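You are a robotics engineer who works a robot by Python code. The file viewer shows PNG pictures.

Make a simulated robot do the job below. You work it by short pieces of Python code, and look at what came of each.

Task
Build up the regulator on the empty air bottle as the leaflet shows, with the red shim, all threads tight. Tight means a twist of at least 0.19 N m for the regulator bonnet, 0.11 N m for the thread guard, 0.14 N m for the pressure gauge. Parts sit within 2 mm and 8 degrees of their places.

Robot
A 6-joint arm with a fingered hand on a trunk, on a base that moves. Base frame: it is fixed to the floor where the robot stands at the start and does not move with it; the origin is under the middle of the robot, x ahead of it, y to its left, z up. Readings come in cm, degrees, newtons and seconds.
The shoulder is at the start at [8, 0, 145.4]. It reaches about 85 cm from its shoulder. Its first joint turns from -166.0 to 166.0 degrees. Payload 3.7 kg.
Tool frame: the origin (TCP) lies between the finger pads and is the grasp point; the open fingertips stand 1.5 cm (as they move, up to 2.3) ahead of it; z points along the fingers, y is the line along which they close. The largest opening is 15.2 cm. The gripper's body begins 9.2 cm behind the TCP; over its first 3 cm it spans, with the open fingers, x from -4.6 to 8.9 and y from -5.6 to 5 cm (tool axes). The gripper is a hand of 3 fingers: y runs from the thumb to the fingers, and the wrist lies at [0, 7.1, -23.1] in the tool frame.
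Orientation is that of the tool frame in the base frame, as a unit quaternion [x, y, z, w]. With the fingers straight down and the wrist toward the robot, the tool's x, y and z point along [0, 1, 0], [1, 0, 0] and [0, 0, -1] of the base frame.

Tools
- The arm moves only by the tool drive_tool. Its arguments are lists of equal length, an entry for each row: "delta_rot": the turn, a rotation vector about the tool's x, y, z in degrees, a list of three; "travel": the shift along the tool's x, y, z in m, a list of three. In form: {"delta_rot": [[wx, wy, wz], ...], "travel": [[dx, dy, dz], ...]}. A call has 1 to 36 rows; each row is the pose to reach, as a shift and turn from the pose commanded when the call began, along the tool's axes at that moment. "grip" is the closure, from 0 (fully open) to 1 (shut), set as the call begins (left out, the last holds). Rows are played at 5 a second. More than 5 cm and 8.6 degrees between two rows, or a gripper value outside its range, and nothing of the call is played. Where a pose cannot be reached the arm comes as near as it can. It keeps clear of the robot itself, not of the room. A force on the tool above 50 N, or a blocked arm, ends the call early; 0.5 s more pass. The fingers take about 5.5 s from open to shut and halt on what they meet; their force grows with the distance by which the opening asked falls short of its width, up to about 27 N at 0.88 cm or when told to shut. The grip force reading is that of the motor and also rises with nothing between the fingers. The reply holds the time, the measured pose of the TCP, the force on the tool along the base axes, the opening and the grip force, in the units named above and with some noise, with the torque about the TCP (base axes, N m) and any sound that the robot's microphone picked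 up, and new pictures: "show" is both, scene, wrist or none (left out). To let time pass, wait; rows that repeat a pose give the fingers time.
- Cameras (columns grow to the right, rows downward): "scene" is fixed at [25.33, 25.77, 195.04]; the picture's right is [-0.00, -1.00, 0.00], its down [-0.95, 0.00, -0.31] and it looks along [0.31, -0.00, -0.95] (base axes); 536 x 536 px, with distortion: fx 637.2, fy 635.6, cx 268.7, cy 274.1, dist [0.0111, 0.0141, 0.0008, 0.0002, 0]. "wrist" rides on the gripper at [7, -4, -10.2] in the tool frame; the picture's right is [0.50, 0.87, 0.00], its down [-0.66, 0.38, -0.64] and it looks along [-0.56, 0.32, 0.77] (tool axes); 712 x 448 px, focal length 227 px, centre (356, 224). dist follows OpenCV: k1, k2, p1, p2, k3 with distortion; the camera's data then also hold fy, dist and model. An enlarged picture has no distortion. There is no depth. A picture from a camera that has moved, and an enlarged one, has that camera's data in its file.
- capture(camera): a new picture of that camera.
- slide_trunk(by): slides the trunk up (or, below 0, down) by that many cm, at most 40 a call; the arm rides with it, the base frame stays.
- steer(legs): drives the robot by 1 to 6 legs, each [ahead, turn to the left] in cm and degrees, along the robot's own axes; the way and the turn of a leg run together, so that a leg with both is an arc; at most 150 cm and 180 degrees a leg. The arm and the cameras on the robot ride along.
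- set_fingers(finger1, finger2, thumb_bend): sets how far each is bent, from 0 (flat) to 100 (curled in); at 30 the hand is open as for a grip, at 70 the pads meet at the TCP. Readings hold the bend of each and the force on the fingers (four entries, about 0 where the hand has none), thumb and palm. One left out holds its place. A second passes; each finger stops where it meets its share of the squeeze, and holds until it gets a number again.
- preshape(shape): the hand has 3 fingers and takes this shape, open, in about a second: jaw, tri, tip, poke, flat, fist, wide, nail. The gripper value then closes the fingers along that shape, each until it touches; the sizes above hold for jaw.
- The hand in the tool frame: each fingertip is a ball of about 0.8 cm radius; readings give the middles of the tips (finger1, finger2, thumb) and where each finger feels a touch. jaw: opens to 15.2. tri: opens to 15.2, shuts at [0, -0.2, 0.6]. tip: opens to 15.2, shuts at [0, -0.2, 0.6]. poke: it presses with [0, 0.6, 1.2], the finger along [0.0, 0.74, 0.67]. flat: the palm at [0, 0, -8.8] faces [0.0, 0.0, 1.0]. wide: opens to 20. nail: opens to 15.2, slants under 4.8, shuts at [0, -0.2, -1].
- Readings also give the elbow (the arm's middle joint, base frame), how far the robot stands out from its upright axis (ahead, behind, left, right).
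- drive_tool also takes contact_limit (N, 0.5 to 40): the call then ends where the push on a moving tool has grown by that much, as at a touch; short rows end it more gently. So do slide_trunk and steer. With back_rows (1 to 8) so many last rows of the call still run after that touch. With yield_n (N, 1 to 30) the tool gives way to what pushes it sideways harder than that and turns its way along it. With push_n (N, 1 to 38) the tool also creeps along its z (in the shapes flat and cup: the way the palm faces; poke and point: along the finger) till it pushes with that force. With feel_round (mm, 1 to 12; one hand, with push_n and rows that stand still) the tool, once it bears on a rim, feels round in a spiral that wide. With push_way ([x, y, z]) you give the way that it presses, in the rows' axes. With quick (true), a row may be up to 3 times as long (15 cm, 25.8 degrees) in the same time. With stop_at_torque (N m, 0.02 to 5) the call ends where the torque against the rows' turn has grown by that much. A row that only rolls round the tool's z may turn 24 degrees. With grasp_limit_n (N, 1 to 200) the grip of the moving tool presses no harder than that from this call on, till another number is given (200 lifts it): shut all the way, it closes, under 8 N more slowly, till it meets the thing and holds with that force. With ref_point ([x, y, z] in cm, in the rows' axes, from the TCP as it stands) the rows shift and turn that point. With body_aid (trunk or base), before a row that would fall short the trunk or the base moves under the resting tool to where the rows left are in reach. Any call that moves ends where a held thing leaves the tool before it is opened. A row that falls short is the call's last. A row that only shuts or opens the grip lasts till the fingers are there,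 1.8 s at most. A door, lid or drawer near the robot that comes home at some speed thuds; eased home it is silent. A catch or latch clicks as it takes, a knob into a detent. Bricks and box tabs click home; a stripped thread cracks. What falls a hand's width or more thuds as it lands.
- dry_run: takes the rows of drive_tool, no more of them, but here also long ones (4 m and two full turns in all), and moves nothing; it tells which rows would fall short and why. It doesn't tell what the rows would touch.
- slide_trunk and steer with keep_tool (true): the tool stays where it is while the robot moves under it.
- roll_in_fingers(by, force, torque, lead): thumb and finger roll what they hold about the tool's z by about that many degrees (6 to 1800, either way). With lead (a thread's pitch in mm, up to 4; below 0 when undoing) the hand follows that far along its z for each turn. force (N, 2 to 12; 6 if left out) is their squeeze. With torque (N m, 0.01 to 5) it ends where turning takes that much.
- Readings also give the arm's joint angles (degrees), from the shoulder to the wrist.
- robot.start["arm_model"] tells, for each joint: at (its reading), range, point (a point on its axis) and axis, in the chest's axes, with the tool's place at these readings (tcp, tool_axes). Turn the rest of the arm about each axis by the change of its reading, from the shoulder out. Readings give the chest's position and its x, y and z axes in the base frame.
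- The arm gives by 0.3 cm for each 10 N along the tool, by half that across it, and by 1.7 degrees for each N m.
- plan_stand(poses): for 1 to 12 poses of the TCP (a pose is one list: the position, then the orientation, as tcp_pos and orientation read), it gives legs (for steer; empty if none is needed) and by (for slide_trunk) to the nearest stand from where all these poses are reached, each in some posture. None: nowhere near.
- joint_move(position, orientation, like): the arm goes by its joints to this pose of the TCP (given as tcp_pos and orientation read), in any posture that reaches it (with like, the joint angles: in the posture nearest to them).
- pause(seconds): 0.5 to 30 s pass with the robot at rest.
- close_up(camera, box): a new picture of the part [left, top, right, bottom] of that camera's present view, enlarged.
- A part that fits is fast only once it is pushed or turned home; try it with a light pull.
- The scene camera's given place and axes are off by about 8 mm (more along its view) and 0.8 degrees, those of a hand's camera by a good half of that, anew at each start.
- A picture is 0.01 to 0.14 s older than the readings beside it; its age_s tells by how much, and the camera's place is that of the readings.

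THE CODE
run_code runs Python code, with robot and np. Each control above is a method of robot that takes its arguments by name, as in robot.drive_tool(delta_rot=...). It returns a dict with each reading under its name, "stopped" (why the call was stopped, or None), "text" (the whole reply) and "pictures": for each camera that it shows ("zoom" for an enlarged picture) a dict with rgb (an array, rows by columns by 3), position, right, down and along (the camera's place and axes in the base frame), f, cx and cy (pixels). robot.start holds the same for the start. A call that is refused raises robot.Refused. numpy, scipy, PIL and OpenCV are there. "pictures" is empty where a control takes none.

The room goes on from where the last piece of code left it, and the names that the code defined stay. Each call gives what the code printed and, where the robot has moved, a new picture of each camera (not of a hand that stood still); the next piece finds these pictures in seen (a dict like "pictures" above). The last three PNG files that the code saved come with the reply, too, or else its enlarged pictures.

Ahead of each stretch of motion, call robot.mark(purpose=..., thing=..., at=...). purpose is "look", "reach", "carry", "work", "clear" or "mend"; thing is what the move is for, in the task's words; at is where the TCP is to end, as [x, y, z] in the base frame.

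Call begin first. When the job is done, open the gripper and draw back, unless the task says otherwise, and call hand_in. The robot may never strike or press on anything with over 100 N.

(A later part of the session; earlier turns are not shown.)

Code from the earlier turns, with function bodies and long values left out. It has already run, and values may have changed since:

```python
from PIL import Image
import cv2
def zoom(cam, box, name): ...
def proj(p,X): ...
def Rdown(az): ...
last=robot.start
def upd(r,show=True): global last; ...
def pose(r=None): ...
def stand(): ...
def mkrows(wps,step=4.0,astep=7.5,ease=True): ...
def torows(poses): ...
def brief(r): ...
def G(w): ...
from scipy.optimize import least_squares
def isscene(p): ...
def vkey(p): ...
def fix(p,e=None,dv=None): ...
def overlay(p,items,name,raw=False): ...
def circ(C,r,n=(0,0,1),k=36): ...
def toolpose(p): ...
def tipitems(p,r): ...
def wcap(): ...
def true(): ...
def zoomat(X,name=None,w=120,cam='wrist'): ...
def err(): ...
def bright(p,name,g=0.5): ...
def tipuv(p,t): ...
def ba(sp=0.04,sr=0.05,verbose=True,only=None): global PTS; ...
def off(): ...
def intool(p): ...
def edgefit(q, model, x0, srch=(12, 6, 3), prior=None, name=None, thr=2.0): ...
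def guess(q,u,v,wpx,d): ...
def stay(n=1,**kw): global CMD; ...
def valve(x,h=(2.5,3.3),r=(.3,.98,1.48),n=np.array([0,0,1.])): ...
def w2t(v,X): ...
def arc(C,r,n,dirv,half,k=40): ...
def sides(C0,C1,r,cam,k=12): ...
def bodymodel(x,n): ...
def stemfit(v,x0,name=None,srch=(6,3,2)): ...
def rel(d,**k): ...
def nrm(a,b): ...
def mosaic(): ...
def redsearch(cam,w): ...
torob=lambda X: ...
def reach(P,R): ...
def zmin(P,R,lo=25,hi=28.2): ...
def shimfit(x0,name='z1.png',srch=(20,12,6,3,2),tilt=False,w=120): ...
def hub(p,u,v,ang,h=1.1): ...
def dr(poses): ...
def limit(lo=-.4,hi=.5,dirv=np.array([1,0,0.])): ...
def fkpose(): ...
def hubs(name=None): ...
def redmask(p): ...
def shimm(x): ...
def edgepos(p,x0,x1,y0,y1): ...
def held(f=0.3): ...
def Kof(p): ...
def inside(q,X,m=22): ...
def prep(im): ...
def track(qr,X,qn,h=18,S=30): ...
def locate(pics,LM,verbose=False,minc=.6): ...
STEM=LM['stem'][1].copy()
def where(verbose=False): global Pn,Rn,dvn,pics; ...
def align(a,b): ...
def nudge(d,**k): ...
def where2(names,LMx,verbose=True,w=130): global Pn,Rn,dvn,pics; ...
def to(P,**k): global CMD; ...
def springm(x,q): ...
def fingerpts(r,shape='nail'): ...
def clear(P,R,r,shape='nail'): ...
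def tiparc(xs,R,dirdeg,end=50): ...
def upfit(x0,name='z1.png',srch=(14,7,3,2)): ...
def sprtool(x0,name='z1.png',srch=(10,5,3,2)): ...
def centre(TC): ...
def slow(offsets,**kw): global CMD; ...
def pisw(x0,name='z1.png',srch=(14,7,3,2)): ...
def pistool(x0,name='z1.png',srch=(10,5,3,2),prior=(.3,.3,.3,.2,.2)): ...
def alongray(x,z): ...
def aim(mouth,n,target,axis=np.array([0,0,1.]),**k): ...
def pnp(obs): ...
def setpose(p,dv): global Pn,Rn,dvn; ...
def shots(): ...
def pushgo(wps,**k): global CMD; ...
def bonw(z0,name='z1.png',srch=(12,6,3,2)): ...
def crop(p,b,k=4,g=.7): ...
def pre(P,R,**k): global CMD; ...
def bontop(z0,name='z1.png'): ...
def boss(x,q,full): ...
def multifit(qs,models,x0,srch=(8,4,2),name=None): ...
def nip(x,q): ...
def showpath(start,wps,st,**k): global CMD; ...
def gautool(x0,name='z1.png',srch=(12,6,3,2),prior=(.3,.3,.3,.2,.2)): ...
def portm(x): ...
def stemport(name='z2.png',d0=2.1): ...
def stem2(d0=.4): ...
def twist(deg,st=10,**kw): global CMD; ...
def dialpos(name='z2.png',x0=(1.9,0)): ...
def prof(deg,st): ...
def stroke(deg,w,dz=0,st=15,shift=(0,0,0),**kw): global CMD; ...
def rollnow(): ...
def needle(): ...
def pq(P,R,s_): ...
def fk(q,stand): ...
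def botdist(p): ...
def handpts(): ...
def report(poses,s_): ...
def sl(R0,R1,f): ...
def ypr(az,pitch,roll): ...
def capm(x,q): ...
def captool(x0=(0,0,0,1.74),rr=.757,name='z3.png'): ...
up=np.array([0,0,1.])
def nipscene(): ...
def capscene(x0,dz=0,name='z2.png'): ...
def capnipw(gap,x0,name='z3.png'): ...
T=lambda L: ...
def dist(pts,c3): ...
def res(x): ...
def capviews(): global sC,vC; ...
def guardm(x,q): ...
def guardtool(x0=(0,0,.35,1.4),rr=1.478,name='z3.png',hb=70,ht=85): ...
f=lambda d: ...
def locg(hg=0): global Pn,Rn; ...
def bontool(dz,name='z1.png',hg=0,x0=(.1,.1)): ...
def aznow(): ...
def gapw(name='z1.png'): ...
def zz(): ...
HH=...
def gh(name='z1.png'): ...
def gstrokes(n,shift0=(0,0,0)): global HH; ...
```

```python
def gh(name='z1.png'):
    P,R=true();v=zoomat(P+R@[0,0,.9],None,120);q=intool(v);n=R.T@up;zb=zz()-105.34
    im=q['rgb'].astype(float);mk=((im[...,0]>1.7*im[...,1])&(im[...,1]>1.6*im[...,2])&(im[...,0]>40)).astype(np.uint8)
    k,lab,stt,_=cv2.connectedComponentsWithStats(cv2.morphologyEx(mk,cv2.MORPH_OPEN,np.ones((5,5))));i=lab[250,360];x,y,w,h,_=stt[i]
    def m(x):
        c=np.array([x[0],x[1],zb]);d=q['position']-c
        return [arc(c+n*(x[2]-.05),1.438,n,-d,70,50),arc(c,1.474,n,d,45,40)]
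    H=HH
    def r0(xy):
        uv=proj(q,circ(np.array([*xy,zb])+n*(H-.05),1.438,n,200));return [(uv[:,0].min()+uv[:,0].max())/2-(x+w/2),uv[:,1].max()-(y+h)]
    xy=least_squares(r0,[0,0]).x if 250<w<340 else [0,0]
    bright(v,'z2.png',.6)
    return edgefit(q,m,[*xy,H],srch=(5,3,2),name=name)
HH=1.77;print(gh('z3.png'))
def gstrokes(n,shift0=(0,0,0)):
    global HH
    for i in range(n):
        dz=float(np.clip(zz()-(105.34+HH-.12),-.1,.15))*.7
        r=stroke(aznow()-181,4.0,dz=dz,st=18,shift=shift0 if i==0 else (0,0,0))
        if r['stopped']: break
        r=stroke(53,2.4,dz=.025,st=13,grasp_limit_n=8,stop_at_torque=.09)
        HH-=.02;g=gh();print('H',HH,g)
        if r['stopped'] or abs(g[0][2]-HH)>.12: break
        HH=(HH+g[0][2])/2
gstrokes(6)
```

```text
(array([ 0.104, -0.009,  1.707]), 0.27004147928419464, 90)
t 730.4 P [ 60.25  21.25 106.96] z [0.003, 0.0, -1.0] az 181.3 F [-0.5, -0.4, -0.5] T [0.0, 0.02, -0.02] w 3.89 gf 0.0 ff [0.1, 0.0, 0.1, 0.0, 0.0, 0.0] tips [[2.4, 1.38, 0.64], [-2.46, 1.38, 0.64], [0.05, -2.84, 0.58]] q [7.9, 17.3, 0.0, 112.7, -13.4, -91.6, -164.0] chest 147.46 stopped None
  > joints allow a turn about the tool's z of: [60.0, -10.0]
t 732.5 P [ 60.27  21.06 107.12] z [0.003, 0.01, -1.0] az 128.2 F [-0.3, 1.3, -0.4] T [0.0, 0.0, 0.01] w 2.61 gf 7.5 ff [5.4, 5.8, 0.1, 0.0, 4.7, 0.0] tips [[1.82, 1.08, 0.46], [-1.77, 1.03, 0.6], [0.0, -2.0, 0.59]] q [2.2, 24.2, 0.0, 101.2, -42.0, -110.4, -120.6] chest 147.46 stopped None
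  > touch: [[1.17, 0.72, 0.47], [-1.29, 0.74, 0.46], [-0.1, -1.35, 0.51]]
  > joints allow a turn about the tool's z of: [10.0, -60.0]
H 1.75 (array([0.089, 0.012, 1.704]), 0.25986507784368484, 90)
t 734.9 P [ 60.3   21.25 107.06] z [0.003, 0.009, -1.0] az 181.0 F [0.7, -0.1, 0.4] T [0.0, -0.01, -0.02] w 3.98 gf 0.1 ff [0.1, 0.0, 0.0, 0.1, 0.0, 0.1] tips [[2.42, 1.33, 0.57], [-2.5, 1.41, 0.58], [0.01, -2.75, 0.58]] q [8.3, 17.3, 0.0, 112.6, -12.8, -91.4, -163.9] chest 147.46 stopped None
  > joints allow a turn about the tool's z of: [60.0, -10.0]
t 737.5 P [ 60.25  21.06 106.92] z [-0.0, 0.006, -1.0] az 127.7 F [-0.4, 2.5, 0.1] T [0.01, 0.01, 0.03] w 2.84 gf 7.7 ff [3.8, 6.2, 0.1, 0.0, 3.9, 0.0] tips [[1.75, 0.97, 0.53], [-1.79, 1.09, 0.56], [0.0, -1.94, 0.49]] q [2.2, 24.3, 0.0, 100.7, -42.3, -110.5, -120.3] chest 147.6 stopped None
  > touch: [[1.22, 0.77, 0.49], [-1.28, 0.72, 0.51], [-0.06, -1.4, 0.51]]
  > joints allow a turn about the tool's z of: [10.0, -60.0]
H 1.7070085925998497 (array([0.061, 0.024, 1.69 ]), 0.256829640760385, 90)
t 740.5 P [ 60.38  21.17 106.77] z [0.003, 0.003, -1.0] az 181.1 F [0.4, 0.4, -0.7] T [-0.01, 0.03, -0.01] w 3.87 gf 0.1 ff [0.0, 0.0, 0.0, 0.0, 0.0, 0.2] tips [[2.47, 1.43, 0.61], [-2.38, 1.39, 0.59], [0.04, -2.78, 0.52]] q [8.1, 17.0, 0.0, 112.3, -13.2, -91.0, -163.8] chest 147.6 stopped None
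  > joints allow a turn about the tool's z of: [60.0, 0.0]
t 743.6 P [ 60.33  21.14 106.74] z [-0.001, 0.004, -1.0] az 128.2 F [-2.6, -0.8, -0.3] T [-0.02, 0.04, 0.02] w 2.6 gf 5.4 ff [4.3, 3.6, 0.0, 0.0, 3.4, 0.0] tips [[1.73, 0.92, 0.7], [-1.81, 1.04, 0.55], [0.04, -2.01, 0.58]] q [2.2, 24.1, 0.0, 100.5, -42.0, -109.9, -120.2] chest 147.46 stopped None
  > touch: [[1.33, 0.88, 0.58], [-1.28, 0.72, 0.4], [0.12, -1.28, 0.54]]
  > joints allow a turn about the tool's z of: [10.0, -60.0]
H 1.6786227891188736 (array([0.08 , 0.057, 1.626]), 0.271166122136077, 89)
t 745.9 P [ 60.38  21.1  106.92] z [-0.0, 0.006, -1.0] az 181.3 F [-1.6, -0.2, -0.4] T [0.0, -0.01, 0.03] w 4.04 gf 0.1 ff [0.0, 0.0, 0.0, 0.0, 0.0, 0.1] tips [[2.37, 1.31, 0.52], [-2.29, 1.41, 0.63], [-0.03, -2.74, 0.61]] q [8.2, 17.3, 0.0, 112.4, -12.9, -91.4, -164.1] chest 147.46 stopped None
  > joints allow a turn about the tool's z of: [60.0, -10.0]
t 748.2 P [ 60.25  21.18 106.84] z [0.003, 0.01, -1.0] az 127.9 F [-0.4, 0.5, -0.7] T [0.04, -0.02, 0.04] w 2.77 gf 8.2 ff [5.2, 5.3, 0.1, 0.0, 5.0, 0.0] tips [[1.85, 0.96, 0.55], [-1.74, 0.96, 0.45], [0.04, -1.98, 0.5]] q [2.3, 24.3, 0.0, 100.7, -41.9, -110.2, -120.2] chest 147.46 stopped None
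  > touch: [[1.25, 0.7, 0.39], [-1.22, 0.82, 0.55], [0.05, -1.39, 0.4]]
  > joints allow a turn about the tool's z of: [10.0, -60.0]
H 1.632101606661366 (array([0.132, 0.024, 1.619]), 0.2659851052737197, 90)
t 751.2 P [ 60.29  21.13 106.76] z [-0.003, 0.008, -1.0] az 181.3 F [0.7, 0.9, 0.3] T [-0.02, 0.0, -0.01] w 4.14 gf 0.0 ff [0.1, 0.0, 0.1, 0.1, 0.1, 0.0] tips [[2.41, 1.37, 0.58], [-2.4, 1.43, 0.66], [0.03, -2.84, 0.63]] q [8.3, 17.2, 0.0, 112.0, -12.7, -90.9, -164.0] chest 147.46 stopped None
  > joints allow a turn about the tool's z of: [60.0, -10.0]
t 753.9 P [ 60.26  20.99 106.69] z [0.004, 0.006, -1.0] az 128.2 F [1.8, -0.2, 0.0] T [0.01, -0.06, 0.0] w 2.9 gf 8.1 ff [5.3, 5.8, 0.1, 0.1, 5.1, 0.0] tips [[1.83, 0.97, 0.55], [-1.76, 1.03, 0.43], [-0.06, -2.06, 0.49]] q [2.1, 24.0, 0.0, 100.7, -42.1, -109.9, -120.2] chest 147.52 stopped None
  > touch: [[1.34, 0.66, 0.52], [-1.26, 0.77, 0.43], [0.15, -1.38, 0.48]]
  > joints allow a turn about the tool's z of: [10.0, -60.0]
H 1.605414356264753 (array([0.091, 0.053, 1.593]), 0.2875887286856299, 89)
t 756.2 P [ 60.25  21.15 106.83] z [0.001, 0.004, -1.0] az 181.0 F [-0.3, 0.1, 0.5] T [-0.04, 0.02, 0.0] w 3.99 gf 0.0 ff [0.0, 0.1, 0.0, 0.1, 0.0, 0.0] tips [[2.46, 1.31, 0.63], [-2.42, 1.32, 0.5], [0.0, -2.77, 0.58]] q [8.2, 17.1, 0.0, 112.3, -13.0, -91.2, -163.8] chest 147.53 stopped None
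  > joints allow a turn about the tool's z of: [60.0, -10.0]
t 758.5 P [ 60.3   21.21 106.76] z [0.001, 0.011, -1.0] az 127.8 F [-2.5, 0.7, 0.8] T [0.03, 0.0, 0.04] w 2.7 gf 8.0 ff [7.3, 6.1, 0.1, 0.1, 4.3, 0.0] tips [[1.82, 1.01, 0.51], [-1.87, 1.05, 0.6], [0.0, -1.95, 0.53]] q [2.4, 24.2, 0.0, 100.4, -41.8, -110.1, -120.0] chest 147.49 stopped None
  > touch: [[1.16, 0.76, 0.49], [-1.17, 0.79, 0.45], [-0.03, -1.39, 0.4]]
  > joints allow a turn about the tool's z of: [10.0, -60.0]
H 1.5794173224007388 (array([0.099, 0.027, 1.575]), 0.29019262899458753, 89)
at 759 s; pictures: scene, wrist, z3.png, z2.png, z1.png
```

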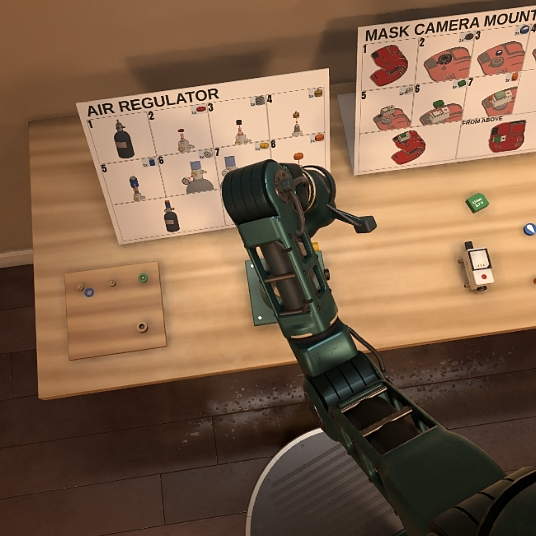

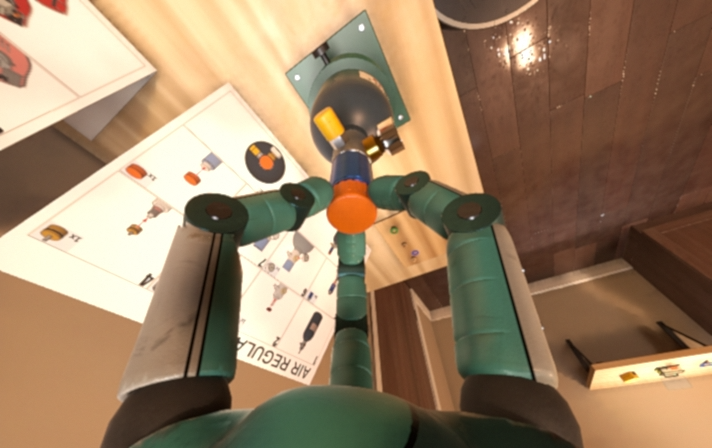

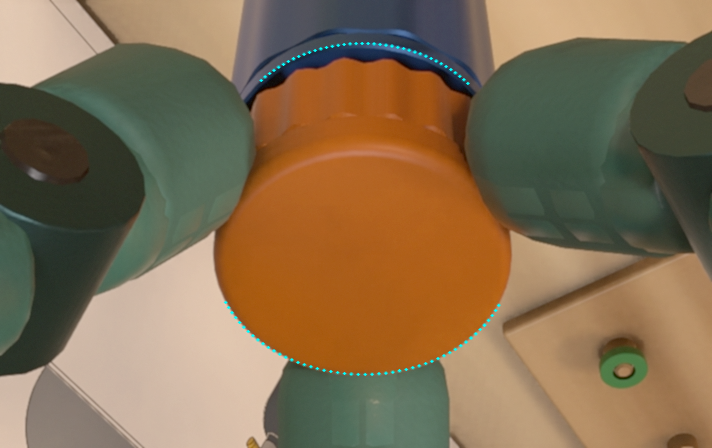

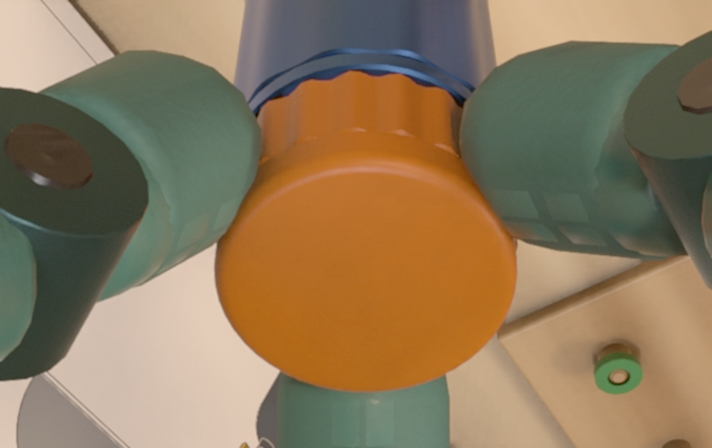

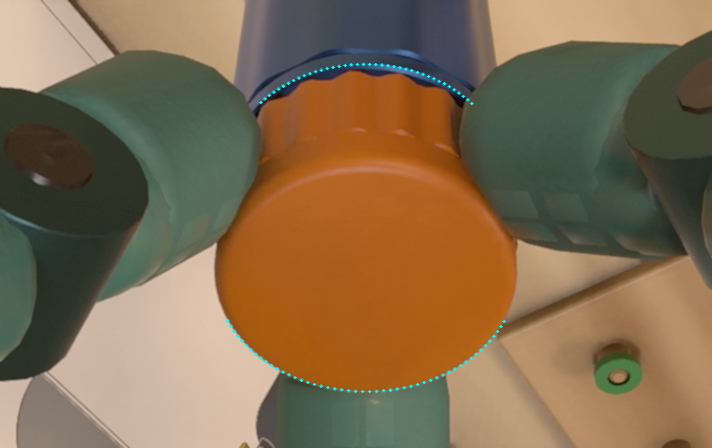

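```python
def gstrokes(n,shift0=(0,0,0)):
    global HH
    for i in range(n):
        r=stroke(aznow()-181,4.0,st=18,shift=shift0 if i==0 else (0,0,0))
        if r['stopped']: break
        r=stroke(53,2.4,dz=.022,st=12,grasp_limit_n=8,stop_at_torque=.08)
        HH-=.022;g=gh();print('H',HH,g)
        if r['stopped'] or abs(g[0][2]-HH)>.12 or r['ft_torque'][2]>.08: break
gstrokes(6,(-.04,0,0))
```

```text
t 760.8 P [ 60.28  21.04 106.84] z [0.003, 0.003, -1.0] az 181.5 F [0.3, -0.3, -0.2] T [0.01, -0.02, -0.01] w 3.94 gf 0.1 ff [0.0, 0.0, 0.0, 0.0, 0.0, 0.0] tips [[2.46, 1.51, 0.63], [-2.33, 1.42, 0.6], [0.04, -2.75, 0.6]] q [8.2, 17.0, 0.0, 112.5, -13.0, -91.1, -164.1] chest 147.5 stopped None
  > joints allow a turn about the tool's z of: [60.0, -10.0]
t 763.1 P [ 60.21  21.04 106.59] z [0.004, 0.006, -1.0] az 128.2 F [0.4, 1.5, 0.1] T [0.02, -0.01, 0.01] w 2.77 gf 5.9 ff [3.8, 4.7, 0.0, 0.1, 3.7, 0.1] tips [[1.73, 0.99, 0.56], [-1.8, 1.15, 0.56], [0.08, -1.97, 0.53]] q [2.2, 23.9, 0.0, 100.8, -42.0, -109.9, -120.2] chest 147.5 stopped None
  > touch: [[1.21, 0.79, 0.36], [-1.32, 0.73, 0.43], [-0.13, -1.38, 0.49]]
  > joints allow a turn about the tool's z of: [10.0, -60.0]
H 1.5551571873552652 (array([0.083, 0.035, 1.514]), 0.31185415677833406, 89)
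t 765.4 P [ 60.21  21.05 106.61] z [-0.0, 0.003, -1.0] az 181.3 F [-0.1, 0.3, 0.2] T [-0.03, -0.01, -0.01] w 4.1 gf 0.1 ff [0.1, 0.1, 0.1, 0.0, 0.0, 0.0] tips [[2.36, 1.42, 0.53], [-2.43, 1.36, 0.53], [-0.04, -2.75, 0.61]] q [8.3, 17.0, 0.0, 112.4, -12.8, -91.1, -164.0] chest 147.5 stopped None
  > joints allow a turn about the tool's z of: [60.0, -10.0]
t 768.2 P [ 60.06  21.11 106.48] z [-0.001, 0.008, -1.0] az 128.3 F [0.0, -0.3, -0.3] T [-0.05, 0.01, 0.09] w 2.79 gf 7.9 ff [5.8, 6.2, 0.0, 0.0, 5.6, 0.1] tips [[1.66, 1.05, 0.47], [-1.81, 0.95, 0.55], [0.01, -1.97, 0.45]] q [2.2, 24.0, 0.0, 100.6, -41.8, -109.9, -120.3] chest 147.51 stopped stopped in row 7: the torque grew by the amount asked; the commanded pose is now the measured one
  > touch: [[1.21, 0.65, 0.44], [-1.32, 0.69, 0.39], [0.0, -1.4, 0.46]]
  > joints allow a turn about the tool's z of: [10.0, -60.0]
  > stopped in row 7: the torque grew by the amount asked; the commanded pose is now the measured one
H 1.5331571873552652 (array([ 0.084, -0.05 ,  1.467]), 0.3036558774617944, 90)
at 768 s; pictures: scene, wrist, z2.png, z1.png
```

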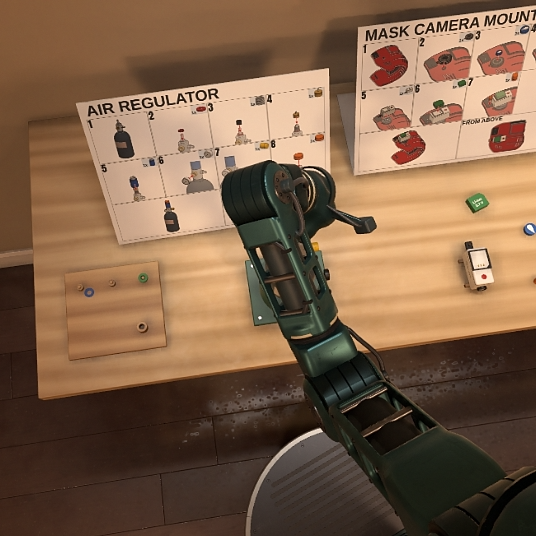

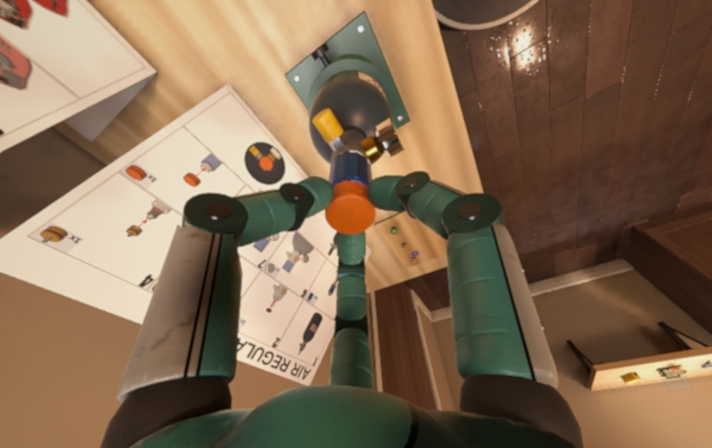

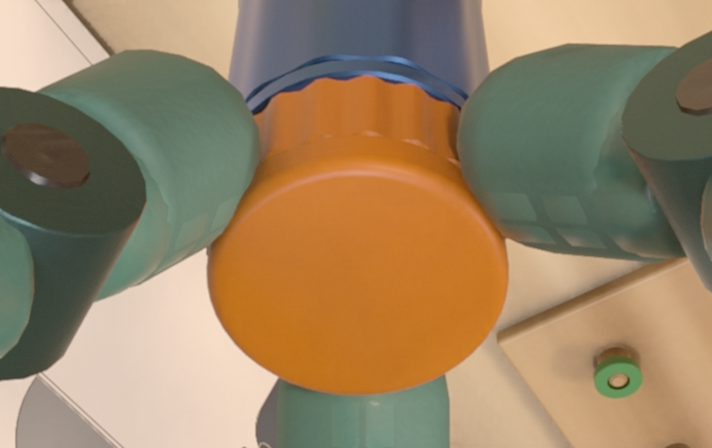

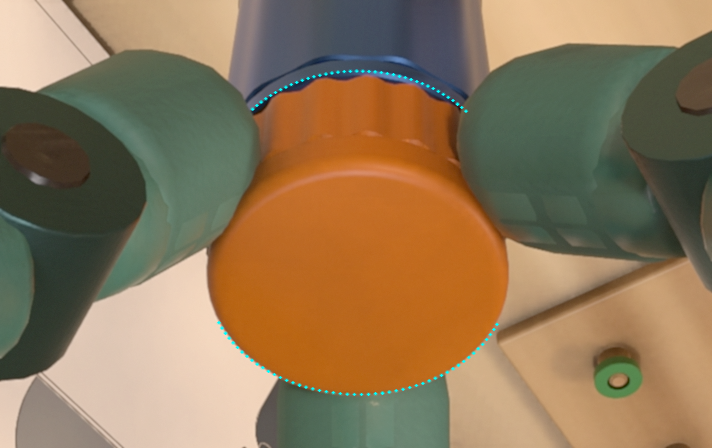

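```python
r=stroke(-32,4.0,st=16,shift=(.06,0,.05))
print(gh('z3.png'))
r=stay(3,grip=G(1.95),grasp_limit_n=15);T0=r['ft_torque'][2]
print(gh('z3.png'))
a0=aznow();Pg=true()[0]
r=twist(27,st=1.5,stop_at_torque=.16)
print(a0-aznow(),gh())
```

```text
t 770.4 P [ 60.13  21.07 106.73] z [-0.002, 0.006, -1.0] az 160.4 F [0.4, -0.9, -0.8] T [-0.01, -0.01, 0.03] w 4.06 gf 0.2 ff [0.0, 0.0, 0.1, 0.0, 0.0, 0.1] tips [[2.32, 1.4, 0.56], [-2.39, 1.4, 0.49], [0.05, -2.79, 0.64]] q [4.9, 18.9, 0.0, 109.3, -26.9, -96.7, -145.8] chest 147.5 stopped None
  > joints allow a turn about the tool's z of: [40.0, -30.0]
(array([-0.058, -0.038,  1.442]), 0.4726558473896931, 90)
t 772.0 P [ 60.25  21.1  106.72] z [-0.0, 0.007, -1.0] az 160.2 F [-0.7, 0.1, -0.7] T [0.0, -0.04, 0.02] w 2.54 gf 10.3 ff [9.7, 8.3, 0.1, 0.0, 10.2, 0.1] tips [[1.65, 1.02, 0.53], [-1.8, 1.0, 0.51], [-0.05, -1.92, 0.62]] q [4.8, 18.9, 0.0, 109.2, -27.1, -96.6, -145.6] chest 147.5 stopped None
  > mean force: [-0.24, 0.16, -0.03]
  > touch: [[1.27, 0.54, 0.51], [-1.26, 0.69, 0.42], [0.0, -1.52, 0.51]]
  > joints allow a turn about the tool's z of: [40.0, -30.0]
(array([-0.046, -0.016,  1.468]), 0.47415190267508267, 88)
t 776.6 P [ 60.13  21.06 106.6 ] z [0.005, 0.007, -1.0] az 142.7 F [-1.4, -0.7, -0.2] T [0.01, -0.04, 0.11] w 2.5 gf 14.7 ff [13.3, 14.0, 0.1, 0.0, 13.4, 0.0] tips [[1.66, 0.94, 0.47], [-1.76, 0.99, 0.57], [0.0, -1.88, 0.51]] q [3.0, 21.2, 0.0, 105.2, -36.3, -103.2, -131.4] chest 147.51 stopped stopped in row 13: the torque grew by the amount asked; the commanded pose is now the measured one
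  > touch: [[1.07, 0.66, 0.51], [-1.41, 0.82, 0.57], [-0.05, -1.39, 0.55]]
  > joints allow a turn about the tool's z of: [20.0, -40.0]
  > stopped in row 13: the torque grew by the amount asked; the commanded pose is now the measured one
ahead,left,up 0.013548294106728413 0.10771899605356629 -0.04261164144321583 [ 0.003  0.006 -1.   ]
17.489751632844786 (array([-0.077, -0.009,  1.507]), 0.3487244435501301, 84)
at 777 s; pictures: scene, wrist, z3.png, z2.png, z1.png
```

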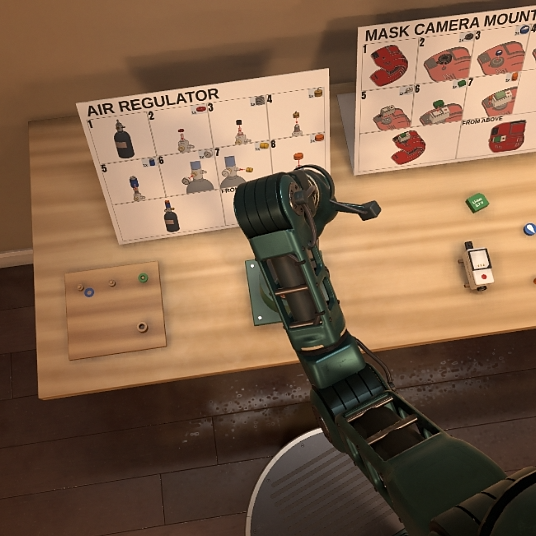

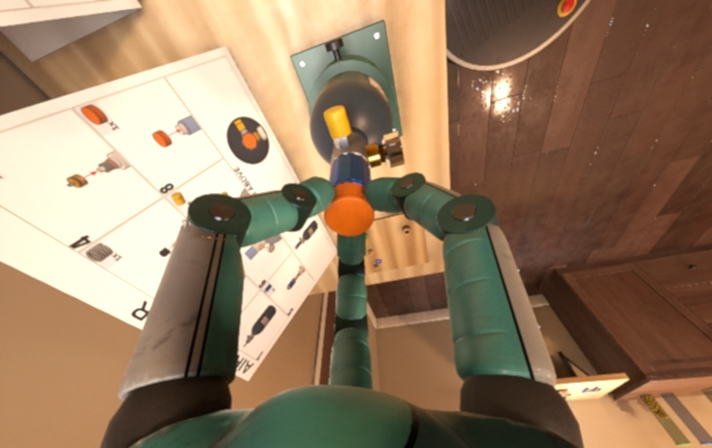

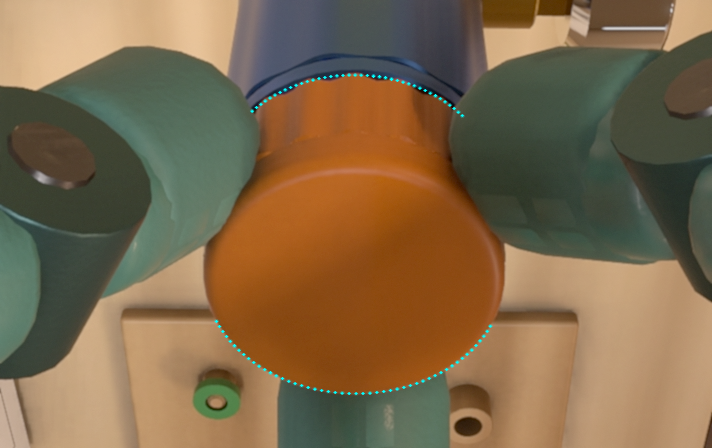

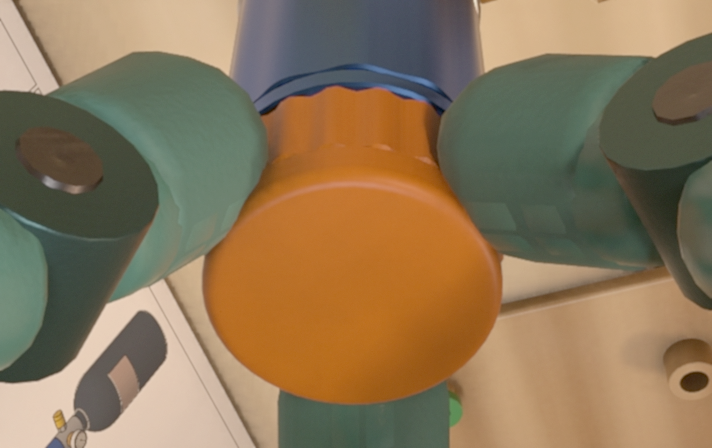

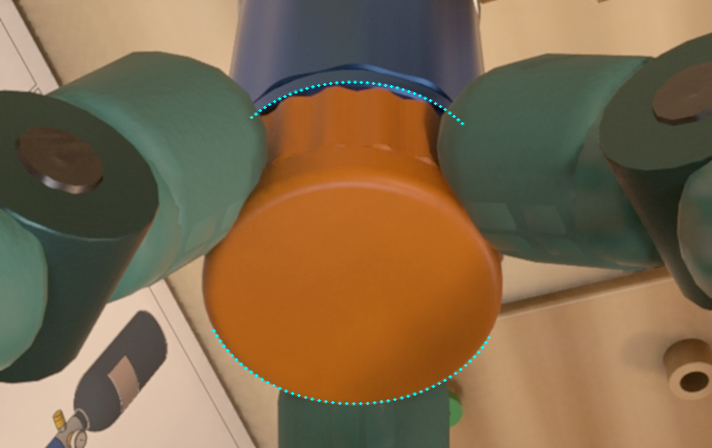

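```python
for i in range(6):
    r=robot.pause(seconds=.5);upd(r,False);print(r['t'],r['ft_torque'],r['force'],r['finger forces'])
print(r['text'])
```

```text
777.1 [0.01, -0.04, 0.11] [-1.0, -0.4, 0.4] [13.2, 13.9, 0.1, 0.1, 13.4, 0.0]
777.6 [-0.01, -0.03, 0.11] [-0.1, -0.6, 0.7] [13.1, 14.1, 0.0, 0.0, 13.3, 0.1]
778.1 [0.02, -0.03, 0.14] [-0.2, -0.1, 0.5] [13.1, 14.0, 0.0, 0.0, 13.1, 0.0]
778.6 [-0.02, -0.02, 0.11] [-1.4, -0.6, 0.1] [13.0, 13.9, 0.1, 0.1, 13.1, 0.1]
779.2 [0.0, -0.02, 0.13] [-0.3, -0.7, 0.7] [12.7, 13.9, 0.0, 0.0, 13.0, 0.0]
779.7 [-0.03, -0.01, 0.14] [-0.1, -0.9, 0.0] [12.8, 13.9, 0.1, 0.0, 13.1, 0.0]
t: 779.7
tcp_pos: [60.12, 21.07, 106.6]
orientation: [-0.444, 0.896, 0.002, 0.001]
force: [-0.1, -0.9, 0.0]
mean force: [-0.96, -0.15, -0.12]
ft_torque: [-0.03, -0.01, 0.14]
width: 2.49
grip_force: 14.8
shape: tip
bend: [65.0, 64.0, 63.0]
finger forces: [12.8, 13.9, 0.1, 0.0, 13.1, 0.0]
fingertips: [[1.5, 0.87, 0.52], [-1.76, 0.99, 0.57], [0.04, -1.9, 0.53]]
touch: [[1.2, 0.61, 0.45], [-1.46, 0.79, 0.47], [-0.07, -1.45, 0.5]]
joint angles: [3.0, 21.2, 0.0, 105.2, -36.3, -103.2, -131.4]
elbow: [34.07, 14.6, 117.07]
trunk travel left (down, up): [-83.6, 0.4]
robot x, y, heading: [13.32, 3.04, 30.3]
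stands out: [54.7, 26.8, 30.4, 30.4]
chest position: [12.94, 3.59, 147.5]
chest axes: [[0.8649, 0.5019, 0.0], [-0.5019, 0.8649, 0.0], [0.0, 0.0, 1.0]]
at 780 s; pictures: scene, wrist
```

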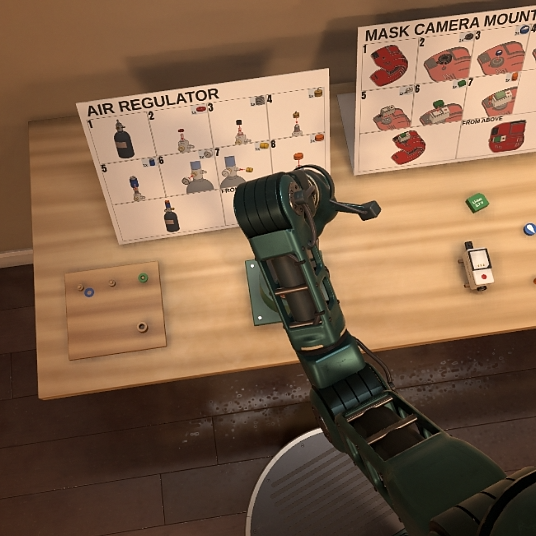

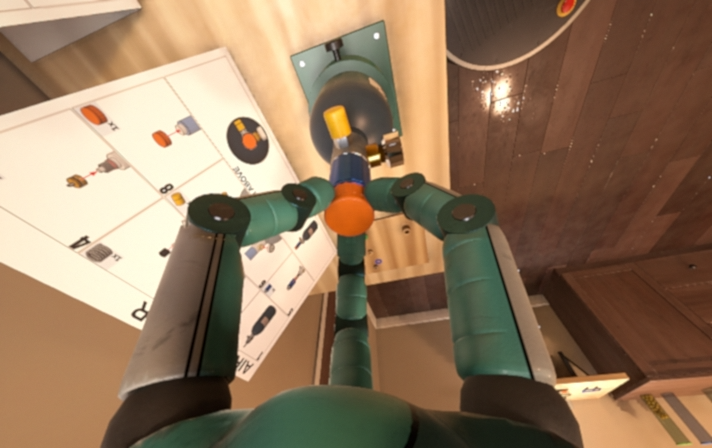

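```python
a0=aznow();vA=zoomat([*STEM[:2],105.5],None,112);bright(vA,'z1.png',.6)
r=twist(2,st=1);print(a0-aznow())
Ts=[]
for i in range(5):
    r=robot.pause(seconds=.5);upd(r,False);Ts.append(r['ft_torque'][2])
print(Ts,np.mean(Ts),a0-aznow())
vB=zoomat([*STEM[:2],105.5],None,112);bright(vB,'z2.png',.6);
```

```text
t 780.6 P [ 60.11  21.07 106.58] z [0.004, 0.006, -1.0] az 140.9 F [0.2, -0.7, 0.9] T [-0.03, -0.01, 0.21] w 2.5 gf 14.5 ff [12.5, 14.6, 0.1, 0.0, 13.0, 0.0] tips [[1.5, 0.87, 0.52], [-1.76, 0.99, 0.57], [0.04, -1.9, 0.53]] q [2.8, 21.4, 0.0, 104.7, -37.2, -104.0, -129.9] chest 147.5 stopped None
  > touch: [[1.09, 0.61, 0.41], [-1.43, 0.64, 0.52], [-0.17, -1.29, 0.53]]
  > joints allow a turn about the tool's z of: [20.0, -50.0]
ahead,left,up 0.0074357310458485915 -0.08186662311399351 -0.007961375581572838 [ 0.003  0.008 -1.   ]
1.793490991204294
[0.14, 0.15, 0.16, 0.19, 0.19] 0.166 1.793490991204294
at 783 s; pictures: scene, wrist, z1.png, z2.png
```

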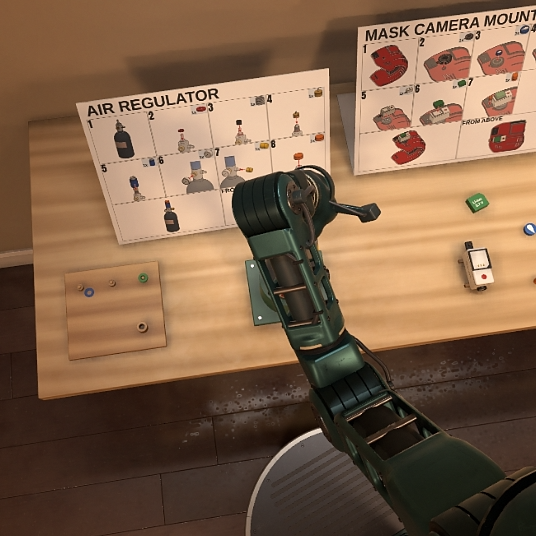

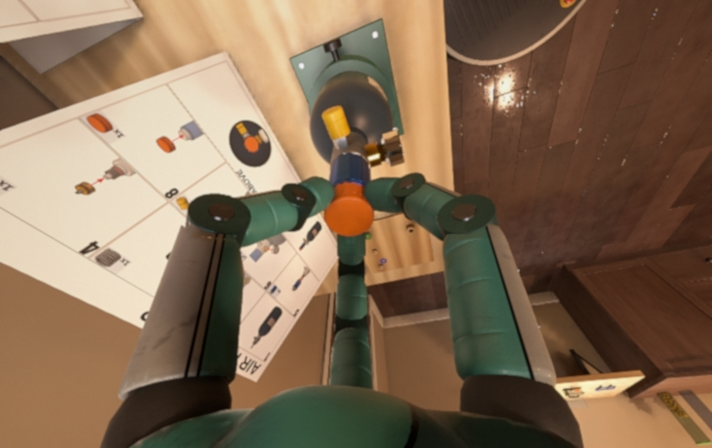

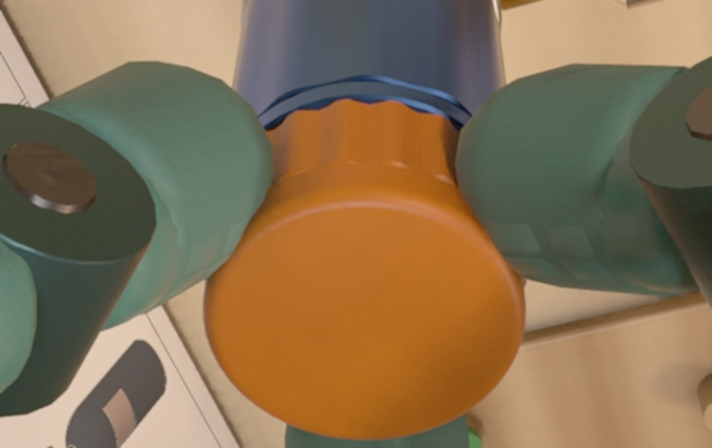

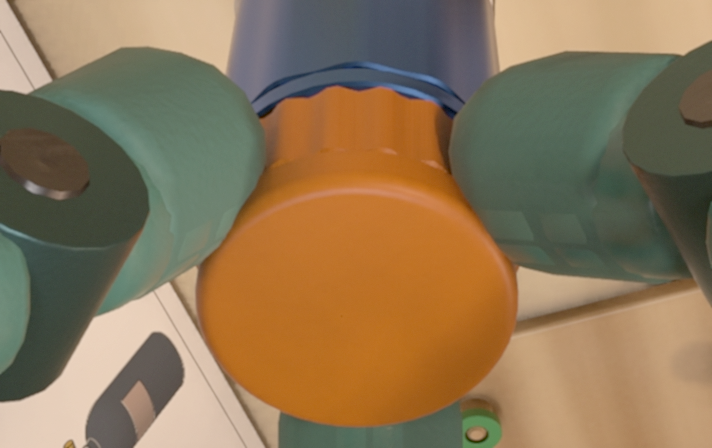

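```python
st=stand();P,R=pose();Pe=np.array([60,4,112.])
wps=[(P+[0,0,3],Rdown(144)),(P+[0,-3,4.6],Rdown(148)),(Pe,Rdown(140))]
ps=[(P,R)]+mkrows(wps,step=2.2,astep=5);report(ps,st);t=dr(ps);print(t)
if t.startswith('every'):
    robot.mark(purpose='clear',thing='thread guard',at=Pe.tolist())
    r=robot.drive_tool(**torows(ps),grip=G(6.0));upd(r,False);brief(r);CMD=ps[-1]
    s=zoomat([*STEM[:2],102],None,70,'scene');bright(s,'z1.png',.75)
    zoom('scene',[0,20,536,420],'z2.png')
```

```text
[ 60.1  21.1 106.6] 11 [3, 22, 105, -37, -104, -130] clear -0.2 low 105.0
[ 60.1  21.1 107.7] 9 [3, 22, 106, -37, -105, -132] clear -0.2 low 106.1
[ 60.1  20.8 109.7] 7 [3, 24, 109, -37, -107, -137] clear 1.2 low 108.1
[ 60.1  18.9 110.7] 7 [6, 23, 112, -34, -108, -142] clear 2.1 low 109.1
[ 60.1  16.8 111.3] 7 [9, 23, 115, -33, -108, -145] clear 2.7 low 109.7
[ 60.1  14.7 111.4] 7 [12, 22, 116, -32, -108, -147] clear 3.3 low 109.8
[ 60.1  12.5 111.5] 7 [16, 22, 118, -31, -108, -148] clear 4.8 low 109.9
[ 60.   10.3 111.6] 7 [19, 21, 119, -30, -108, -150] clear 6.6 low 110.0
[ 60.    8.1 111.8] 7 [22, 21, 119, -29, -108, -151] clear 8.6 low 110.2
[ 60.    6.  111.9] 7 [26, 21, 120, -28, -107, -153] clear 10.3 low 110.3
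[ 60.    4.7 112. ] 7 [28, 21, 120, -27, -107, -154] clear 11.3 low 110.4
[ 60.   4. 112.] 7 [29, 21, 120, -26, -107, -154] clear 11.8 low 110.4
every row is in reach
t 787.0 P [ 59.98   3.92 111.98] z [-0.003, 0.001, -1.0] az 139.5 F [-0.4, -0.3, 0.8] T [-0.01, -0.02, -0.01] w 6.15 gf 0.0 ff [0.1, 0.0, 0.1, 0.0, 0.1, 0.0] tips [[3.38, 1.84, 0.58], [-3.39, 1.91, 0.53], [-0.02, -3.81, 0.62]] q [28.4, 20.9, 0.0, 120.3, -26.9, -107.5, -153.8] chest 147.5 stopped None
  > joints allow a turn about the tool's z of: [20.0, -20.0]
at 787 s; pictures: scene, wrist, z1.png, z2.png
```

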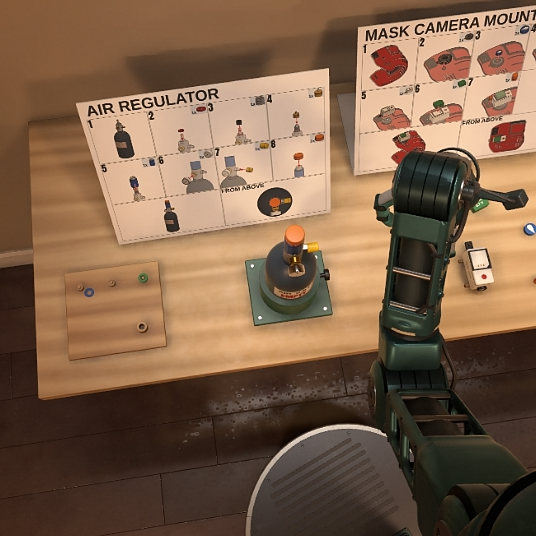

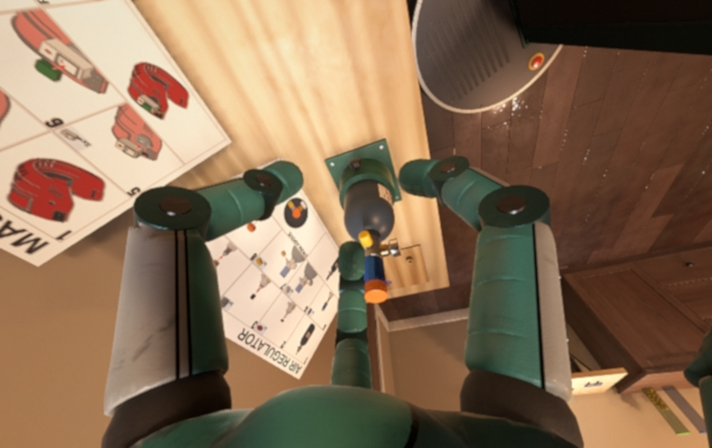

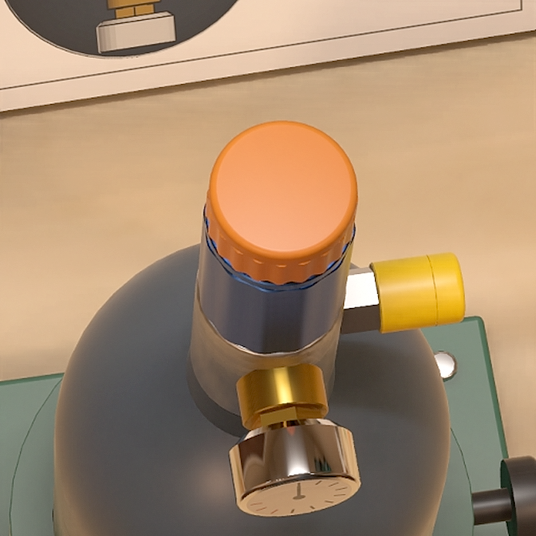

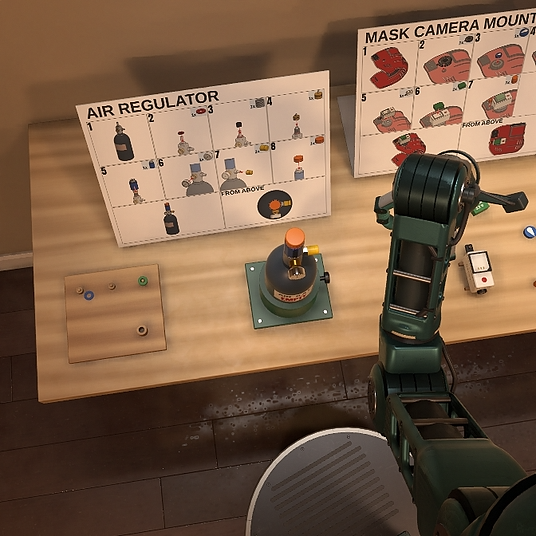

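```python
a=robot.start['pictures']['scene']['rgb'];b=robot.capture(camera='scene')['pictures']['scene']['rgb']
Image.fromarray(np.hstack([a,b])).save('z1.png')
v=zoomat([*STEM[:2],102.5],None,130);bright(v,'z2.png',.6);
```

```text
at 787 s; pictures: z1.png, z2.png
```

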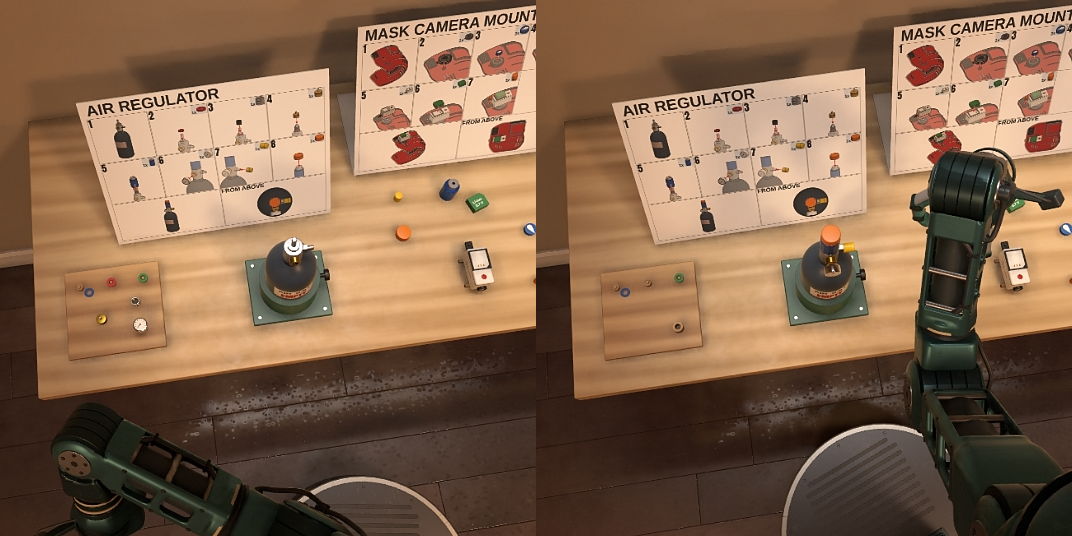

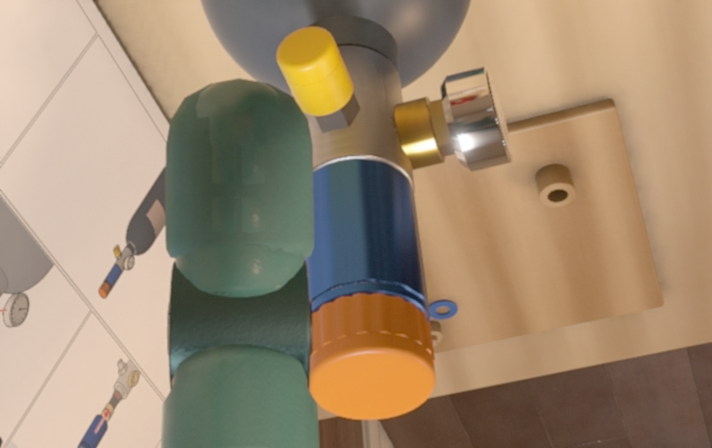

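Request:
hand_in()

```text
Handed in.
```

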